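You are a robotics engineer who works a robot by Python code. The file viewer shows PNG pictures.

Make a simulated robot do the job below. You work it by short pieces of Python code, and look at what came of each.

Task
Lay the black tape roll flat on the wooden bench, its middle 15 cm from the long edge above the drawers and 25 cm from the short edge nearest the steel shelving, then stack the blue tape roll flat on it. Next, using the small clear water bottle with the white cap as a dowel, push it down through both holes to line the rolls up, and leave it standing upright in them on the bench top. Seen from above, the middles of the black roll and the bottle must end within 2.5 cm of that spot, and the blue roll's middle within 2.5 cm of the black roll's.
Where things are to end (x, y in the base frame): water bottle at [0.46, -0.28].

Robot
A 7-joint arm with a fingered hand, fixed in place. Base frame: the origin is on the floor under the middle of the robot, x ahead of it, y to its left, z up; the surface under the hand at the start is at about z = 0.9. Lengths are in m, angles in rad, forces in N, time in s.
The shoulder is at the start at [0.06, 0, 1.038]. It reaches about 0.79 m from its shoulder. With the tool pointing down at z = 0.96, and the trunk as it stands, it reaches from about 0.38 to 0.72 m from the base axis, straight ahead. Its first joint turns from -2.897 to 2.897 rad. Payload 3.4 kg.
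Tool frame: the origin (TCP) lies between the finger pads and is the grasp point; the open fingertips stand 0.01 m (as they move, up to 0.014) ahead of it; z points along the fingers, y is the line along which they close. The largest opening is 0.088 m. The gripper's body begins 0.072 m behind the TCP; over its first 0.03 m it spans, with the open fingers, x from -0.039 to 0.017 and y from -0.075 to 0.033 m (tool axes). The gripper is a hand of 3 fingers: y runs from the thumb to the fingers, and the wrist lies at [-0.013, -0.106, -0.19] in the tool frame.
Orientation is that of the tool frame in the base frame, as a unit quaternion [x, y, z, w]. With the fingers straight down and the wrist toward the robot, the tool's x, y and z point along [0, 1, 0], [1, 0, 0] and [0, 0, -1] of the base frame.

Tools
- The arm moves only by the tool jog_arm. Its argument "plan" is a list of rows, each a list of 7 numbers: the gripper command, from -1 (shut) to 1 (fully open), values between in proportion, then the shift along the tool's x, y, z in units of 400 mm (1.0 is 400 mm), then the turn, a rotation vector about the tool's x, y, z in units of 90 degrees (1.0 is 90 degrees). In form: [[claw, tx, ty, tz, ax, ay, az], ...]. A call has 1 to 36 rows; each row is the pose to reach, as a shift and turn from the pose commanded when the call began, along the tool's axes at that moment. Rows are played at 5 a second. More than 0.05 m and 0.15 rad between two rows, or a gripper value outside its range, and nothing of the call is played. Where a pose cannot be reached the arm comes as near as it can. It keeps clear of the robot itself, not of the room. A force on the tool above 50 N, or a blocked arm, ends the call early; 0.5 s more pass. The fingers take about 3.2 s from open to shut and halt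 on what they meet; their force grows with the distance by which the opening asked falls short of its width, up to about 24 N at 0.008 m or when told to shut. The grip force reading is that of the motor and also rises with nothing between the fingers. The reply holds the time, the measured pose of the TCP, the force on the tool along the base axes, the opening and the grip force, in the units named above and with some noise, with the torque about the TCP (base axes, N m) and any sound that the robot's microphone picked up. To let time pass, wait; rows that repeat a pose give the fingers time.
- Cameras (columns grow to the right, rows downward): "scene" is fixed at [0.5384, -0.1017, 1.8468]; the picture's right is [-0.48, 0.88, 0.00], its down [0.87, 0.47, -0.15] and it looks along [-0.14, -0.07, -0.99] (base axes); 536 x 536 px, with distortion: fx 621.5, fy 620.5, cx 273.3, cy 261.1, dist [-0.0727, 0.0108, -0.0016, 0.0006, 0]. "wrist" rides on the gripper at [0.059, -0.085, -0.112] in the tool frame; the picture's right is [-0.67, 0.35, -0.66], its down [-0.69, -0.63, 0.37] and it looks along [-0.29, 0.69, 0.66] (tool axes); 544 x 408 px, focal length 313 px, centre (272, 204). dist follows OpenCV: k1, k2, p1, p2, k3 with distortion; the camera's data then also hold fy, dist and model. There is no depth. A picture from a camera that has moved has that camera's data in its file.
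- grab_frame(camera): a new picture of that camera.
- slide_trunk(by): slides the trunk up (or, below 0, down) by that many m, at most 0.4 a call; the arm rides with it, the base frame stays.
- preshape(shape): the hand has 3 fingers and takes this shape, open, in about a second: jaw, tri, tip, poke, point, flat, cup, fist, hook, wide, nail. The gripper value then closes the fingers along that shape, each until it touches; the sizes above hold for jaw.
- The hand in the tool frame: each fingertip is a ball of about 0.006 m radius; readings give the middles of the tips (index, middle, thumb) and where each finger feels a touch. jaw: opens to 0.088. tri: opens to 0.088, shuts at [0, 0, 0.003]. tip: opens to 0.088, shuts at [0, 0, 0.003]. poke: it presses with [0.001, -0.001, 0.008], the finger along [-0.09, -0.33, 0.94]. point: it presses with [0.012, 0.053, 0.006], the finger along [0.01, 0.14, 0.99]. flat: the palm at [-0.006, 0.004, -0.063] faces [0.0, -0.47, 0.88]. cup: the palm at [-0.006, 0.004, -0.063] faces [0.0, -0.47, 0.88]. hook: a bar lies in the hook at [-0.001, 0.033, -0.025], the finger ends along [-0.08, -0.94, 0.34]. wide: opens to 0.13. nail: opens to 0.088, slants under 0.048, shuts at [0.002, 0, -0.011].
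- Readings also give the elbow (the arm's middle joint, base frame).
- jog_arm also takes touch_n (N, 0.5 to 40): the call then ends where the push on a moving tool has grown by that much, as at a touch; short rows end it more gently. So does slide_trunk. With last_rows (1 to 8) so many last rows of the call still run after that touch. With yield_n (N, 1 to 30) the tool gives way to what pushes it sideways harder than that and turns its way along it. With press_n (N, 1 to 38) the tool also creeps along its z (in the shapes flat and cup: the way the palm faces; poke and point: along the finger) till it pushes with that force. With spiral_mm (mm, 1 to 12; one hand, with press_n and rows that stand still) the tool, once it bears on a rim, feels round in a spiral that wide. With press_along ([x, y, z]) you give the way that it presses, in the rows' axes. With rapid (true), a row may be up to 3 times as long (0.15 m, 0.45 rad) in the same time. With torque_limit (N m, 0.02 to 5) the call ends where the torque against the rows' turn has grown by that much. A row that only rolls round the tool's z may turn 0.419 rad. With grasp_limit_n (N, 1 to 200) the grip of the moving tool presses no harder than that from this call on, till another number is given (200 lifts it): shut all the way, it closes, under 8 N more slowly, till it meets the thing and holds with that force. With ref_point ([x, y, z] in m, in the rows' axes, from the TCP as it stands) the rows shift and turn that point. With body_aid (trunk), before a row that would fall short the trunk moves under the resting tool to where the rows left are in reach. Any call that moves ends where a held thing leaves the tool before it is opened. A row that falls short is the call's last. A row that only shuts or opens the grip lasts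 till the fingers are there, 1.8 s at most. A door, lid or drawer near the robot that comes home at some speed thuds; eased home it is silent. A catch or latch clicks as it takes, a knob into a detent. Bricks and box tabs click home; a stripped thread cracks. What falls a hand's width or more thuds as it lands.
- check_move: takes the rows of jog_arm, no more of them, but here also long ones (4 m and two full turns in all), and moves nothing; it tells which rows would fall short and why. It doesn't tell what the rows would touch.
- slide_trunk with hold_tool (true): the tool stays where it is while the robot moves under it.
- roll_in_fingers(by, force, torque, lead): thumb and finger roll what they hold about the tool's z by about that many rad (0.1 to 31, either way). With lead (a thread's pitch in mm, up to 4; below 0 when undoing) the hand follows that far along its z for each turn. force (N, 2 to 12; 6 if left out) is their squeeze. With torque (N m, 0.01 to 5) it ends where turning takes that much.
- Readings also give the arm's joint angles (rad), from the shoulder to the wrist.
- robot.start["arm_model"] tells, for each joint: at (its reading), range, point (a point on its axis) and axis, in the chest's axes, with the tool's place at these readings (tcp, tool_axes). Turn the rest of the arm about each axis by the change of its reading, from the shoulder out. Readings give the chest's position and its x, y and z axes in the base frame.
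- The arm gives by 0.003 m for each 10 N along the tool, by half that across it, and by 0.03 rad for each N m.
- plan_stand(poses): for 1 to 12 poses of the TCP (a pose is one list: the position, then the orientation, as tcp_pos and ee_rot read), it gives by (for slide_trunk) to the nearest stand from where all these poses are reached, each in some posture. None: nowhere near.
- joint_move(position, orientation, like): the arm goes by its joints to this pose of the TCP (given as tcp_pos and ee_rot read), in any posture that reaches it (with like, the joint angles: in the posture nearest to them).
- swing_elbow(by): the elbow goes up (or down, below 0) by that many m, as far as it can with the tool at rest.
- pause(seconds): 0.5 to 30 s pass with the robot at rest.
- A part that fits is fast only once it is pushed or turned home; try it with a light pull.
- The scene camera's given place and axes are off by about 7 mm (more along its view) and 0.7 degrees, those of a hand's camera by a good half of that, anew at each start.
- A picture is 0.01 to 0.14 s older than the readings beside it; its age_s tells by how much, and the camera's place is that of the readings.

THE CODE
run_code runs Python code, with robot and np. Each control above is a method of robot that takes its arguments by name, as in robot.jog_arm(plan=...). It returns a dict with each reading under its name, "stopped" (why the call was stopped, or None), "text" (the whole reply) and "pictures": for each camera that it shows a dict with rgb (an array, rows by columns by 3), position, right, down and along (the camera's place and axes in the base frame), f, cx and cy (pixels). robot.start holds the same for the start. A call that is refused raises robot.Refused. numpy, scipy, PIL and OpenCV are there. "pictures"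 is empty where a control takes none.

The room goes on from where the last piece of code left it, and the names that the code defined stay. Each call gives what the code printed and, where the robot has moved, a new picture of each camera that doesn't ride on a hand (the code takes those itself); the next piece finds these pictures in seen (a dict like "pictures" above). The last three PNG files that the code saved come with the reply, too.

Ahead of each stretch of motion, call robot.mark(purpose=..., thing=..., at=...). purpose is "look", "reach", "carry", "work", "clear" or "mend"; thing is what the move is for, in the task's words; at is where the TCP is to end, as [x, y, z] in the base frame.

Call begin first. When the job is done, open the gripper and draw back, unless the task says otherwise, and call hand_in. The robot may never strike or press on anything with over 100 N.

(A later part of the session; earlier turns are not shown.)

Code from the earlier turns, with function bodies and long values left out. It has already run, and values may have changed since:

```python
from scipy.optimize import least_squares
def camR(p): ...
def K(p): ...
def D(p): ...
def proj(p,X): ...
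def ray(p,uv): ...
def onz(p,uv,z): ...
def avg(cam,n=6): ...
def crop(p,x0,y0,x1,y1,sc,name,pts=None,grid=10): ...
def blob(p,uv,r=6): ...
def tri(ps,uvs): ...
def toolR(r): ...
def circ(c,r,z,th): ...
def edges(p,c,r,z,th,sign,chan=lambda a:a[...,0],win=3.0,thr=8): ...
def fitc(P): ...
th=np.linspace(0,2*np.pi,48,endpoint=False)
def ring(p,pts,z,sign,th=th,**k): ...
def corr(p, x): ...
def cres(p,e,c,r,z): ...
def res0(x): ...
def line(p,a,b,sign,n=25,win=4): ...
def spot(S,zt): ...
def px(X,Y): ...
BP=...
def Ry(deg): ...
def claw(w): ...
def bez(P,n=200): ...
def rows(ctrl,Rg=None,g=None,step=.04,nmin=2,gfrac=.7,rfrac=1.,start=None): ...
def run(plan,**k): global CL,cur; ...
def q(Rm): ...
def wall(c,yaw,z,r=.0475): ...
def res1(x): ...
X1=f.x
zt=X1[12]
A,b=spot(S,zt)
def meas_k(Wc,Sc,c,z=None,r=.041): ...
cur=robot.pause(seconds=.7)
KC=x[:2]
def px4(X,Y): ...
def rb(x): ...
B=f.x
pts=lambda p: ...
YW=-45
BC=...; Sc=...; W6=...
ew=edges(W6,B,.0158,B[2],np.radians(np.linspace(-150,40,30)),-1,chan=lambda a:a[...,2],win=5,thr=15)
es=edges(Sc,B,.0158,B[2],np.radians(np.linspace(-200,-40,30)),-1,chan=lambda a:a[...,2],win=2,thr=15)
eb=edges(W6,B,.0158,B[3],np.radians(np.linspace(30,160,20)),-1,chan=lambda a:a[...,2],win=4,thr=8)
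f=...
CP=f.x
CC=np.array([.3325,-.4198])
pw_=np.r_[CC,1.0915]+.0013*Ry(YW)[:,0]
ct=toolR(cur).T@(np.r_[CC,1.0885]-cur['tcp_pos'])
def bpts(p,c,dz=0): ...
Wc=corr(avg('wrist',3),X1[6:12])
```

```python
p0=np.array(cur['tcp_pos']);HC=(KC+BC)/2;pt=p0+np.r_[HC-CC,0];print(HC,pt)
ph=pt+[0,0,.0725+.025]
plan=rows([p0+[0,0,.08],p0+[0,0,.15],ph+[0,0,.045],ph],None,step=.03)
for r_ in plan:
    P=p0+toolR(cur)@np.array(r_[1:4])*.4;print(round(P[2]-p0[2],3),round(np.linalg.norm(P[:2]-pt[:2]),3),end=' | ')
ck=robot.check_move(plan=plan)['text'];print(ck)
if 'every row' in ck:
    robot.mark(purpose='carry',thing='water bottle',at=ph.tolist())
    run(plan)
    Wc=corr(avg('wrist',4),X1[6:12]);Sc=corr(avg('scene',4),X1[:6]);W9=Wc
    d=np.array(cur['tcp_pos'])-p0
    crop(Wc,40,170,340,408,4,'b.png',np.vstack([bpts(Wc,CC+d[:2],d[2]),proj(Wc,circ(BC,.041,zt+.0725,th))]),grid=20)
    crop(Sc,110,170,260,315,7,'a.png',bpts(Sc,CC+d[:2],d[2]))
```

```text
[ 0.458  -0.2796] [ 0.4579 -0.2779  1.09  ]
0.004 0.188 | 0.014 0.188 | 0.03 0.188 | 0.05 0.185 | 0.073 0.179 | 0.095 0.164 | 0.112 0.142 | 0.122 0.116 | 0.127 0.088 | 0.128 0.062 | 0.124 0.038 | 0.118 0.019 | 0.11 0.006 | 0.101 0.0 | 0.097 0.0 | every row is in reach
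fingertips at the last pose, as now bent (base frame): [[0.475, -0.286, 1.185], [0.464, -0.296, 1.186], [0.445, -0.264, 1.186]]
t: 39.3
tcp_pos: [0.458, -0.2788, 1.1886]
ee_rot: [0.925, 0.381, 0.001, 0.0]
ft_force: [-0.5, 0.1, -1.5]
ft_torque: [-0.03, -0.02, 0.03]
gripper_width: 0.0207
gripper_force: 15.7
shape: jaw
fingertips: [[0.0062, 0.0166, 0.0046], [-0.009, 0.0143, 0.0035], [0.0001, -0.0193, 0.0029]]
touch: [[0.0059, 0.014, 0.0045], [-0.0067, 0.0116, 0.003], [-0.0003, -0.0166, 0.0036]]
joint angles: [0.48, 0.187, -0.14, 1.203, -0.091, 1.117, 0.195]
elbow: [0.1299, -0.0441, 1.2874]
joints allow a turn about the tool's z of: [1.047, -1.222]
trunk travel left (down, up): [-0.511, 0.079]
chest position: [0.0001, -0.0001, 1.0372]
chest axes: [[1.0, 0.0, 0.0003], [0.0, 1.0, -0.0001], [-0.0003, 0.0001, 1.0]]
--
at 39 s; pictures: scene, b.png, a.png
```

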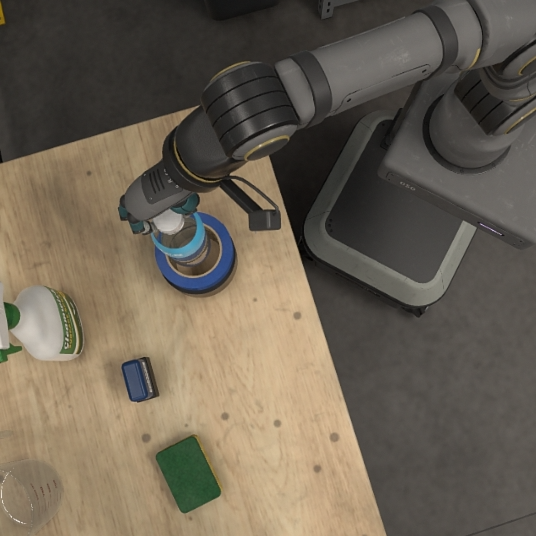

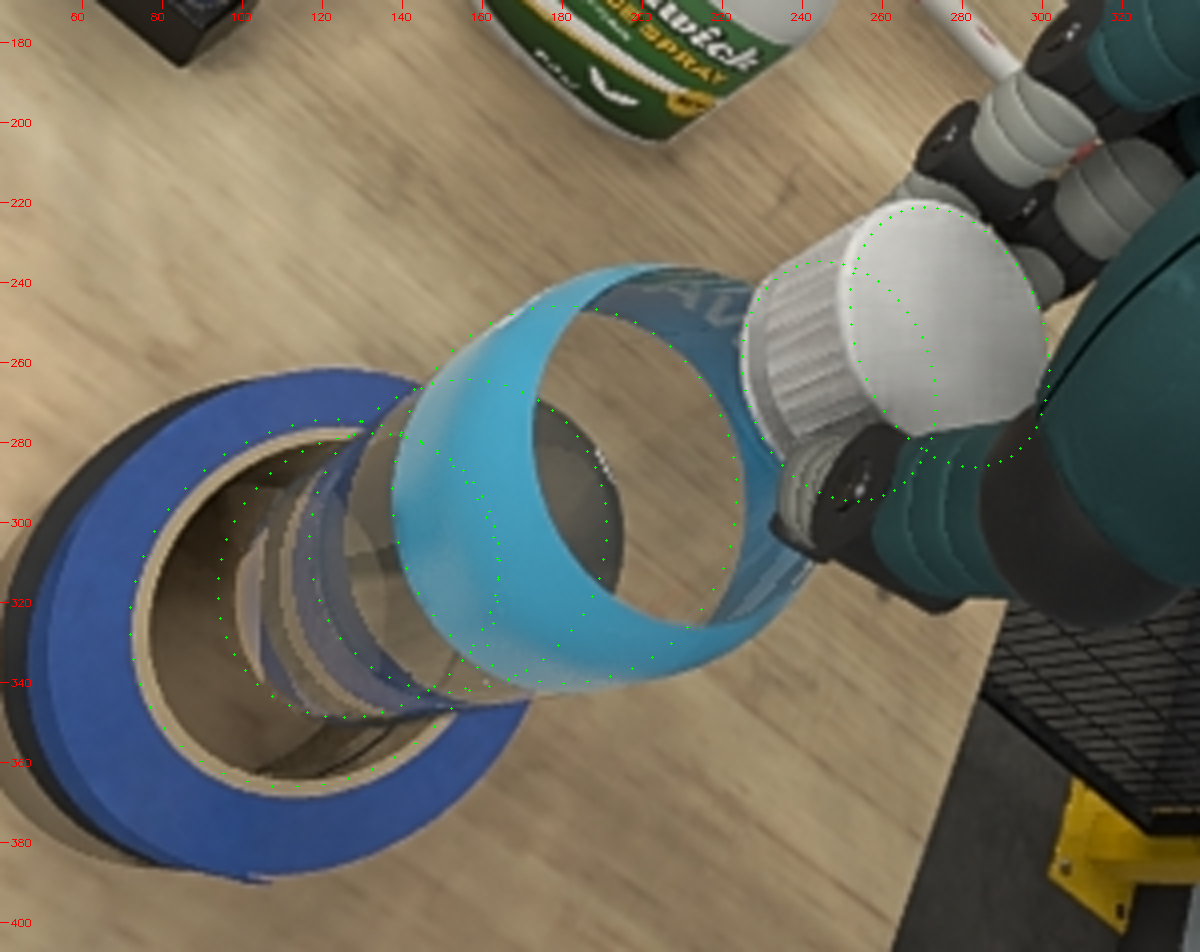

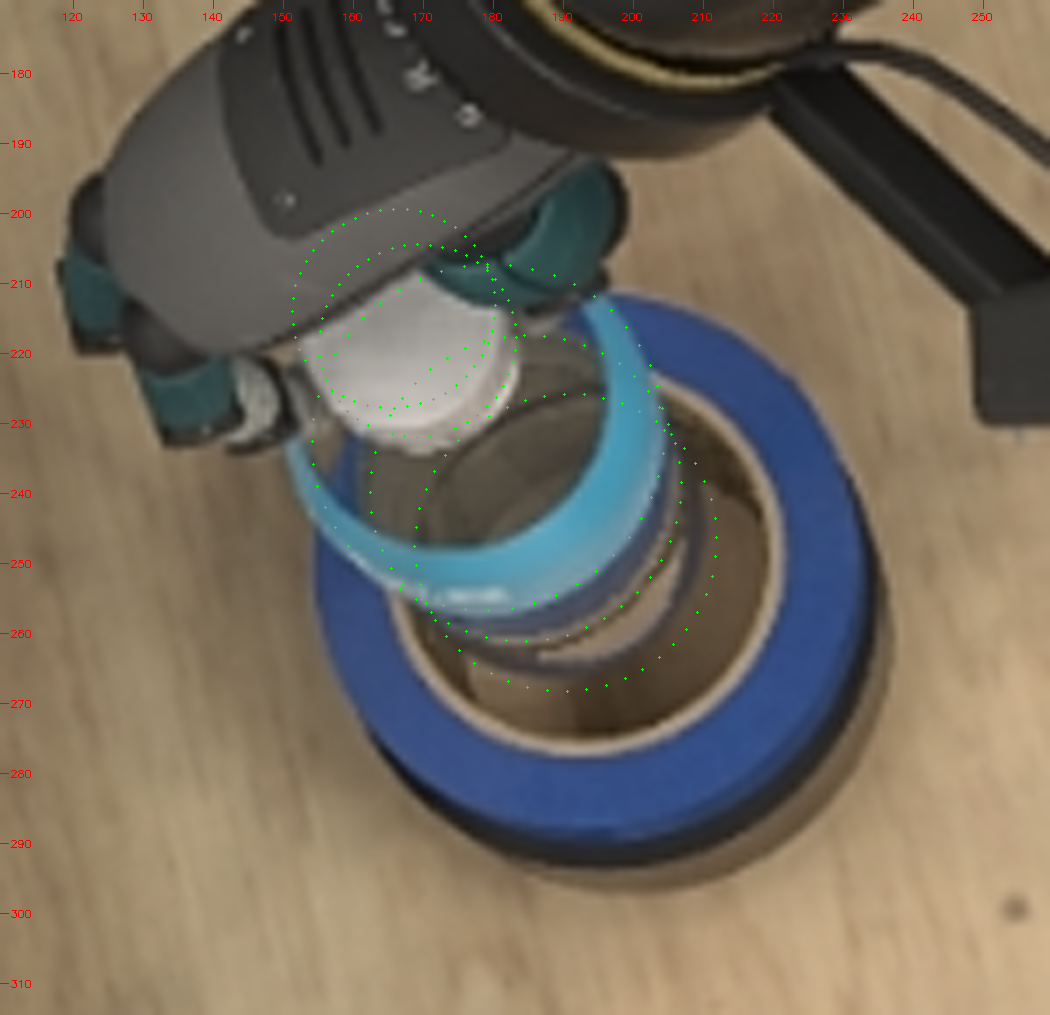

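```python
p1=np.array(cur['tcp_pos']);pt=np.array([p1[0]+.0015,p1[1]+.0022,1.0875])
robot.mark(purpose='work',thing='water bottle',at=pt.tolist())
run(rows([[pt[0],pt[1],1.18],[pt[0],pt[1],1.17],[pt[0],pt[1],1.15],pt],None,step=.014),touch_n=4)
Wc=corr(avg('wrist',4),X1[6:12]);Sc=corr(avg('scene',4),X1[:6])
d=np.array(cur['tcp_pos'])-p0;print(CC+d[:2],d[2])
crop(Wc,40,170,340,408,4,'b.png',np.vstack([bpts(Wc,CC+d[:2],0),proj(Wc,circ(BC,.041,zt+.0725,th))]),grid=20)
crop(Sc,110,170,260,315,7,'a.png',np.vstack([bpts(Sc,CC+d[:2],0),proj(Sc,circ(BC,.041,zt+.0725,th))]))
```

```text
t: 44.4
tcp_pos: [0.4615, -0.2767, 1.0913]
ee_rot: [0.925, 0.381, 0.002, 0.0]
ft_force: [0.1, -0.5, -0.3]
ft_torque: [0.01, 0.01, -0.01]
gripper_width: 0.0207
gripper_force: 15.6
shape: jaw
fingertips: [[0.0045, 0.0178, 0.0038], [-0.009, 0.0143, 0.0035], [0.0001, -0.0193, 0.0029]]
touch: [[0.0055, 0.0145, 0.004], [-0.0062, 0.0127, 0.0025], [0.0006, -0.0178, 0.0036]]
joint angles: [0.454, 0.134, -0.145, 1.583, -0.138, 0.792, 0.265]
elbow: [0.1195, -0.0365, 1.2913]
joints allow a turn about the tool's z of: [1.571, -1.745]
trunk travel left (down, up): [-0.511, 0.079]
chest position: [-0.0, 0.0, 1.0372]
chest axes: [[1.0, 0.0, 0.0004], [0.0, 1.0, -0.0002], [-0.0004, 0.0002, 1.0]]
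stopped in row 11: the force on the tool changed by as much as was asked; the commanded pose now lies on the row's line, as far along as the tool got
--
[ 0.4616 -0.2784] 0.0012999999999998568
at 44 s; pictures: scene, b.png, a.png
```

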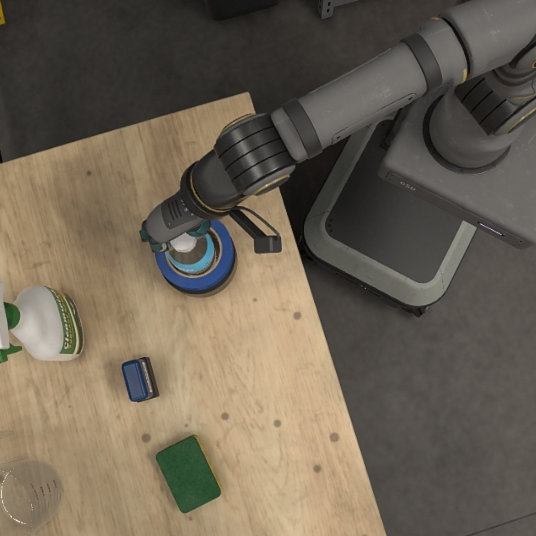

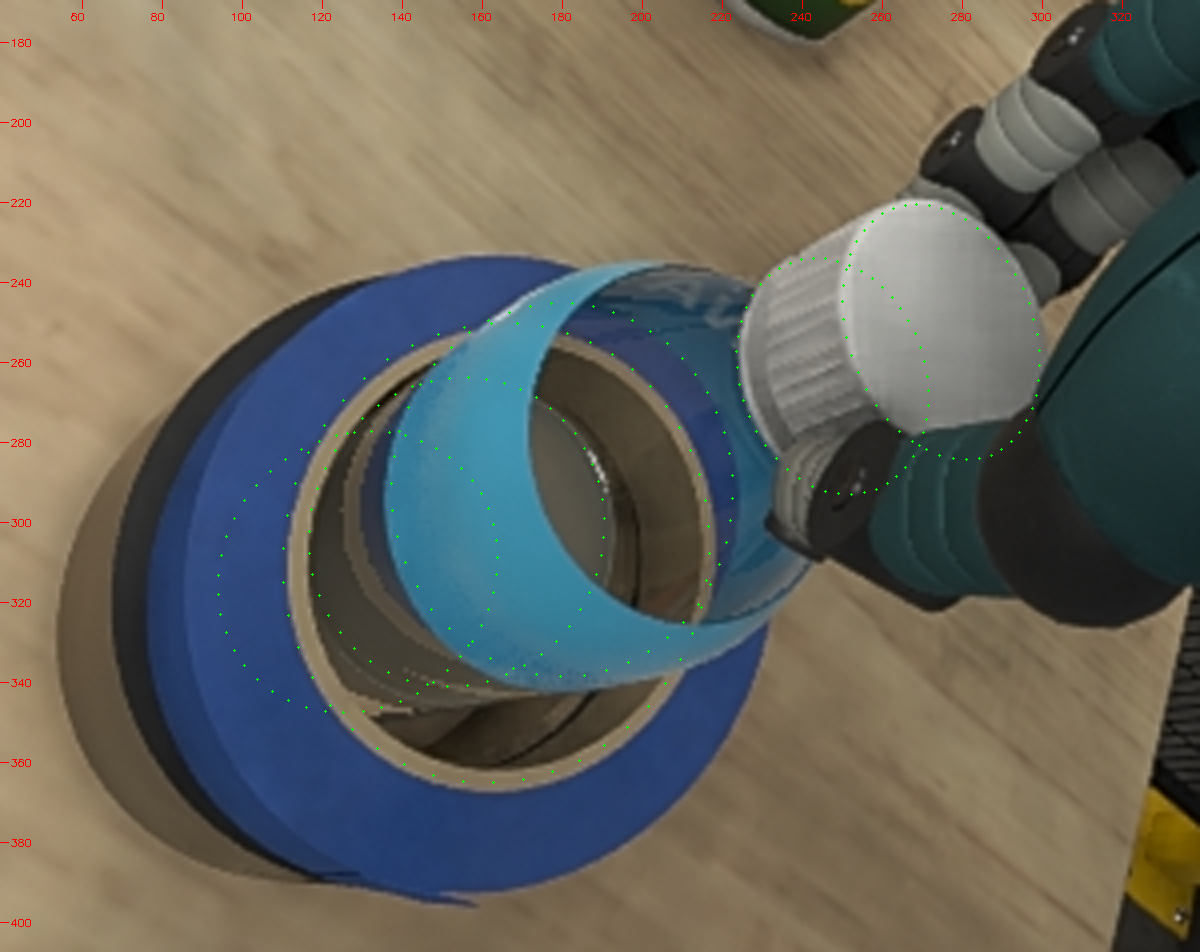

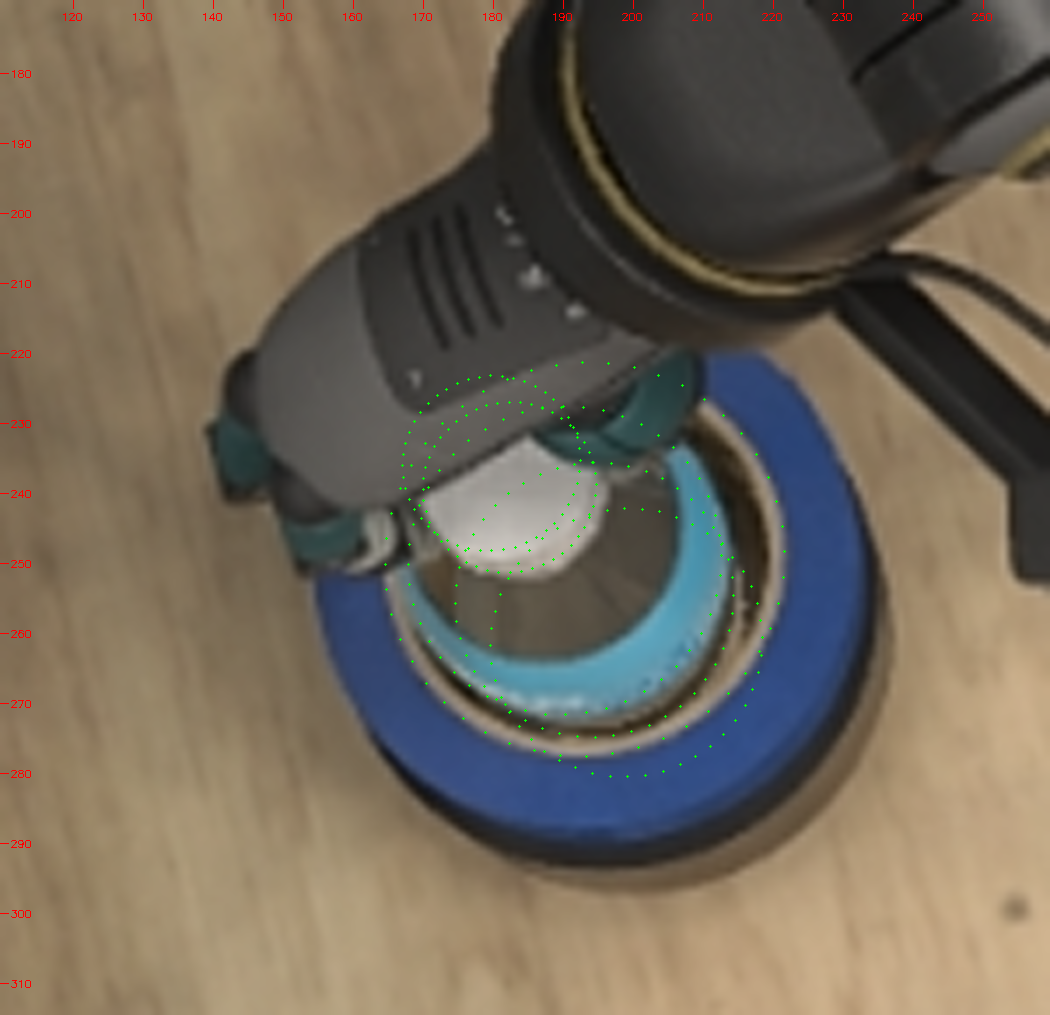

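```python
p0=np.array(cur['tcp_pos']);pe=np.array([.385,-.205,1.2])
robot.mark(purpose='clear',thing='water bottle',at=pe.tolist())
run([[claw(.056),0,0,0,0,0,0]])
if cur['gripper_width']>.05:
    p0=np.array(cur['tcp_pos'])
    run(rows([p0+[0,0,.05],p0+[0,0,.1],pe],None,1.0,step=.035,gfrac=.9))
Wc=corr(avg('wrist',4),X1[6:12]);Sc=corr(avg('scene',6),X1[:6])
o=meas_k(Wc,Sc,BC,z=zt+.0725)
crop(Wc,0,0,544,408,2,'b.png',np.vstack([bpts(Wc,[.46,-.28],0),proj(Wc,circ(KC,.0572,zt,th))]),grid=20)
crop(Sc,130,190,260,315,8,'a.png',np.vstack([proj(Sc,circ([.46,-.28],.0157,1.0987,th)),proj(Sc,circ(KC,.0572,zt,th))]))
print('black from edges',A@KC-b)
```

```text
t: 45.8
tcp_pos: [0.4611, -0.2766, 1.0913]
ee_rot: [0.925, 0.381, 0.002, 0.0]
ft_force: [0.2, 0.4, 0.2]
mean force: [-0.15, -0.1, 0.2]
ft_torque: [0.01, -0.01, 0.0]
gripper_width: 0.0597
gripper_force: 0.1
shape: jaw
fingertips: [[0.0061, 0.033, 0.0038], [-0.0088, 0.0332, 0.0033], [0.0009, -0.0347, 0.0035]]
joint angles: [0.454, 0.133, -0.145, 1.585, -0.138, 0.792, 0.265]
elbow: [0.1192, -0.0338, 1.2893]
joints allow a turn about the tool's z of: [1.571, -1.745]
trunk travel left (down, up): [-0.511, 0.079]
chest position: [-0.0, 0.0, 1.0372]
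chest axes: [[1.0, 0.0, 0.0004], [0.0, 1.0, -0.0002], [-0.0004, 0.0002, 1.0]]
--
t: 48.0
tcp_pos: [0.3842, -0.2062, 1.2009]
ee_rot: [0.925, 0.381, 0.002, 0.0]
ft_force: [0.4, 0.2, -0.1]
ft_torque: [0.02, 0.01, 0.03]
gripper_width: 0.0862
gripper_force: 0.1
shape: jaw
fingertips: [[0.005, 0.049, 0.0023], [-0.0094, 0.0496, 0.0044], [-0.0006, -0.0504, 0.0014]]
joint angles: [0.407, -0.209, -0.098, 1.595, -0.206, 1.134, 0.309]
elbow: [0.0409, 0.0032, 1.301]
joints allow a turn about the tool's z of: [1.396, -1.745]
trunk travel left (down, up): [-0.511, 0.079]
chest position: [-0.0002, 0.0001, 1.0372]
chest axes: [[1.0, 0.0, 0.0006], [0.0, 1.0, -0.0003], [-0.0006, 0.0003, 1.0]]
--
[ 0.4546 -0.2813] 79 0.0002444770054108869
[ 0.4564 -0.2814] 80 0.0001370725085342514
black from edges [0.1495 0.2467]
at 48 s; pictures: scene, b.png, a.png
```

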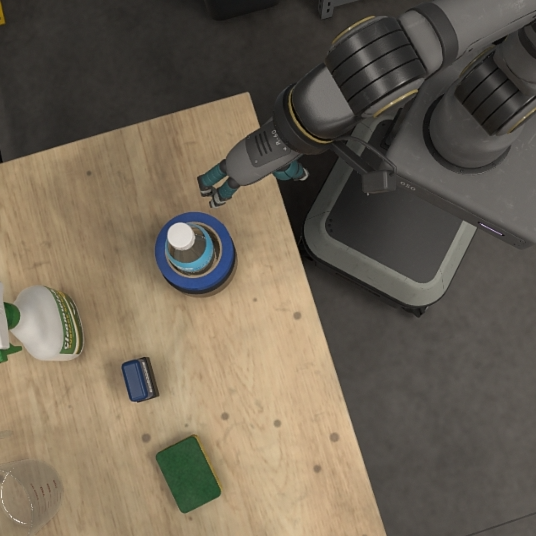

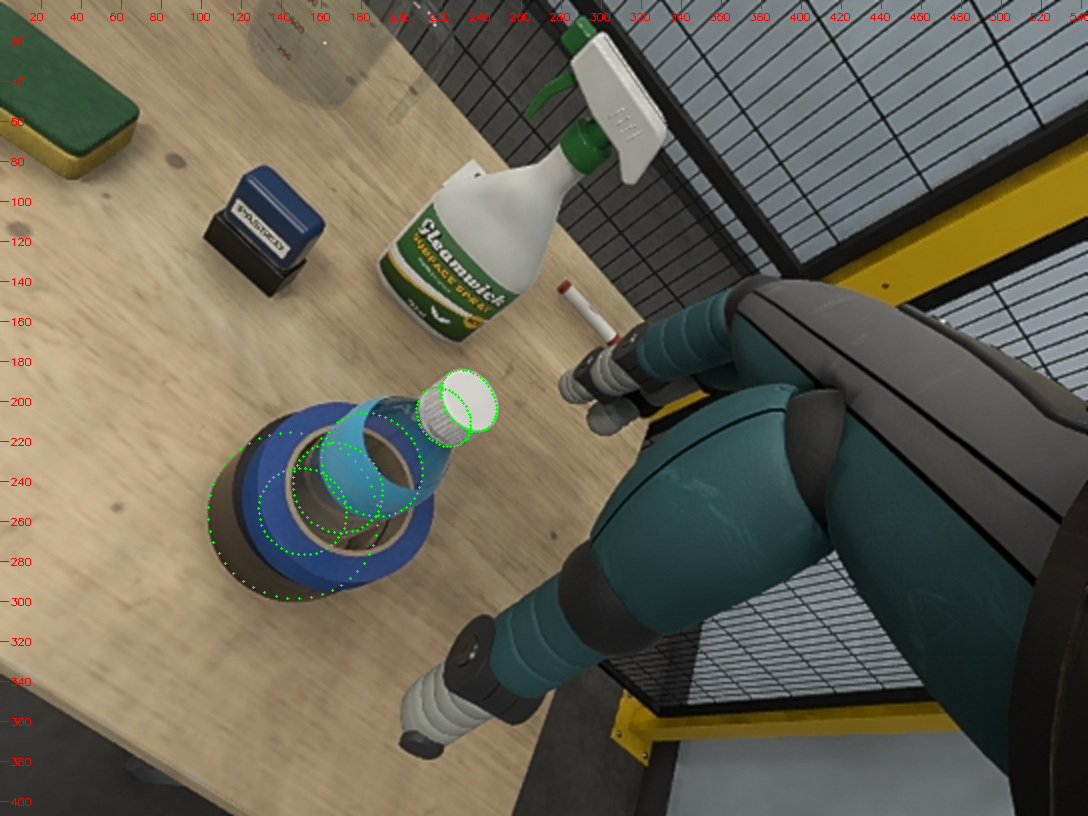

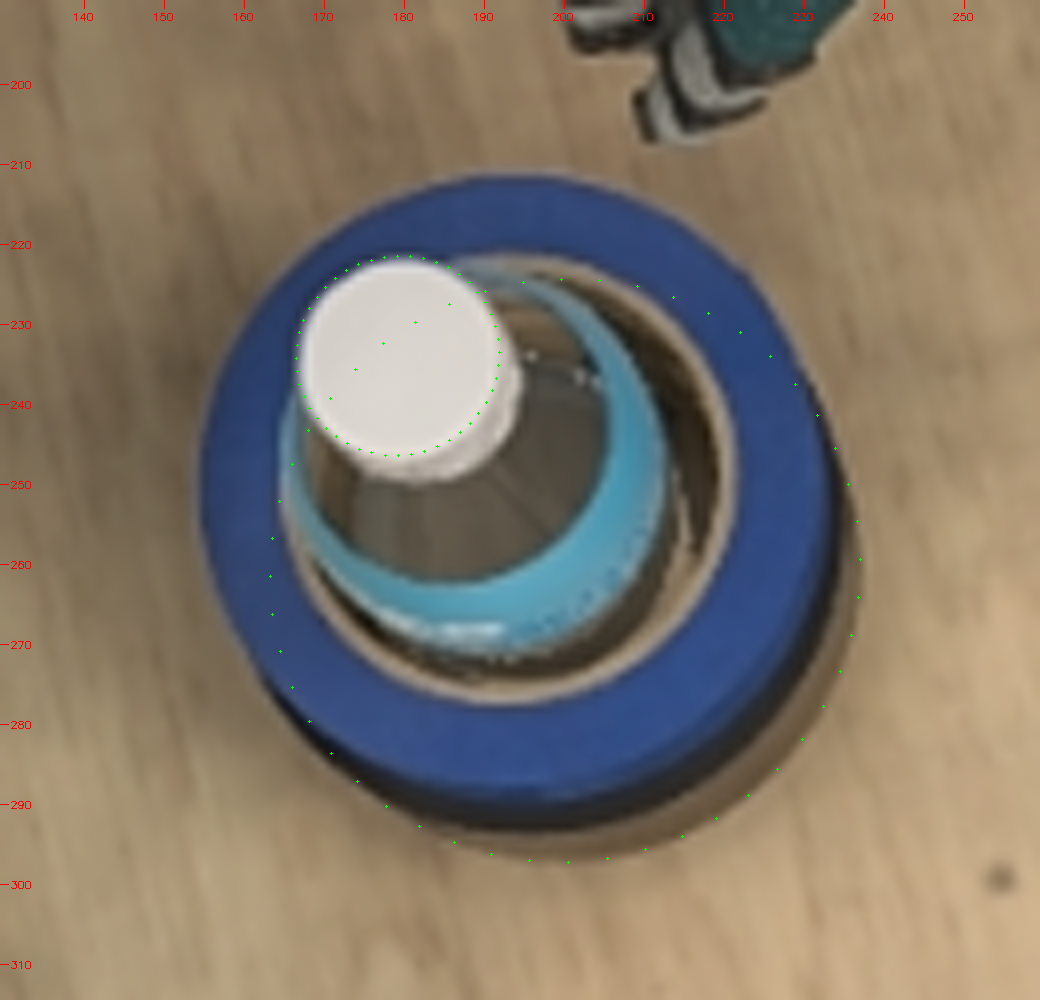

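Request:
hand_in()

```text
Handed in.
```

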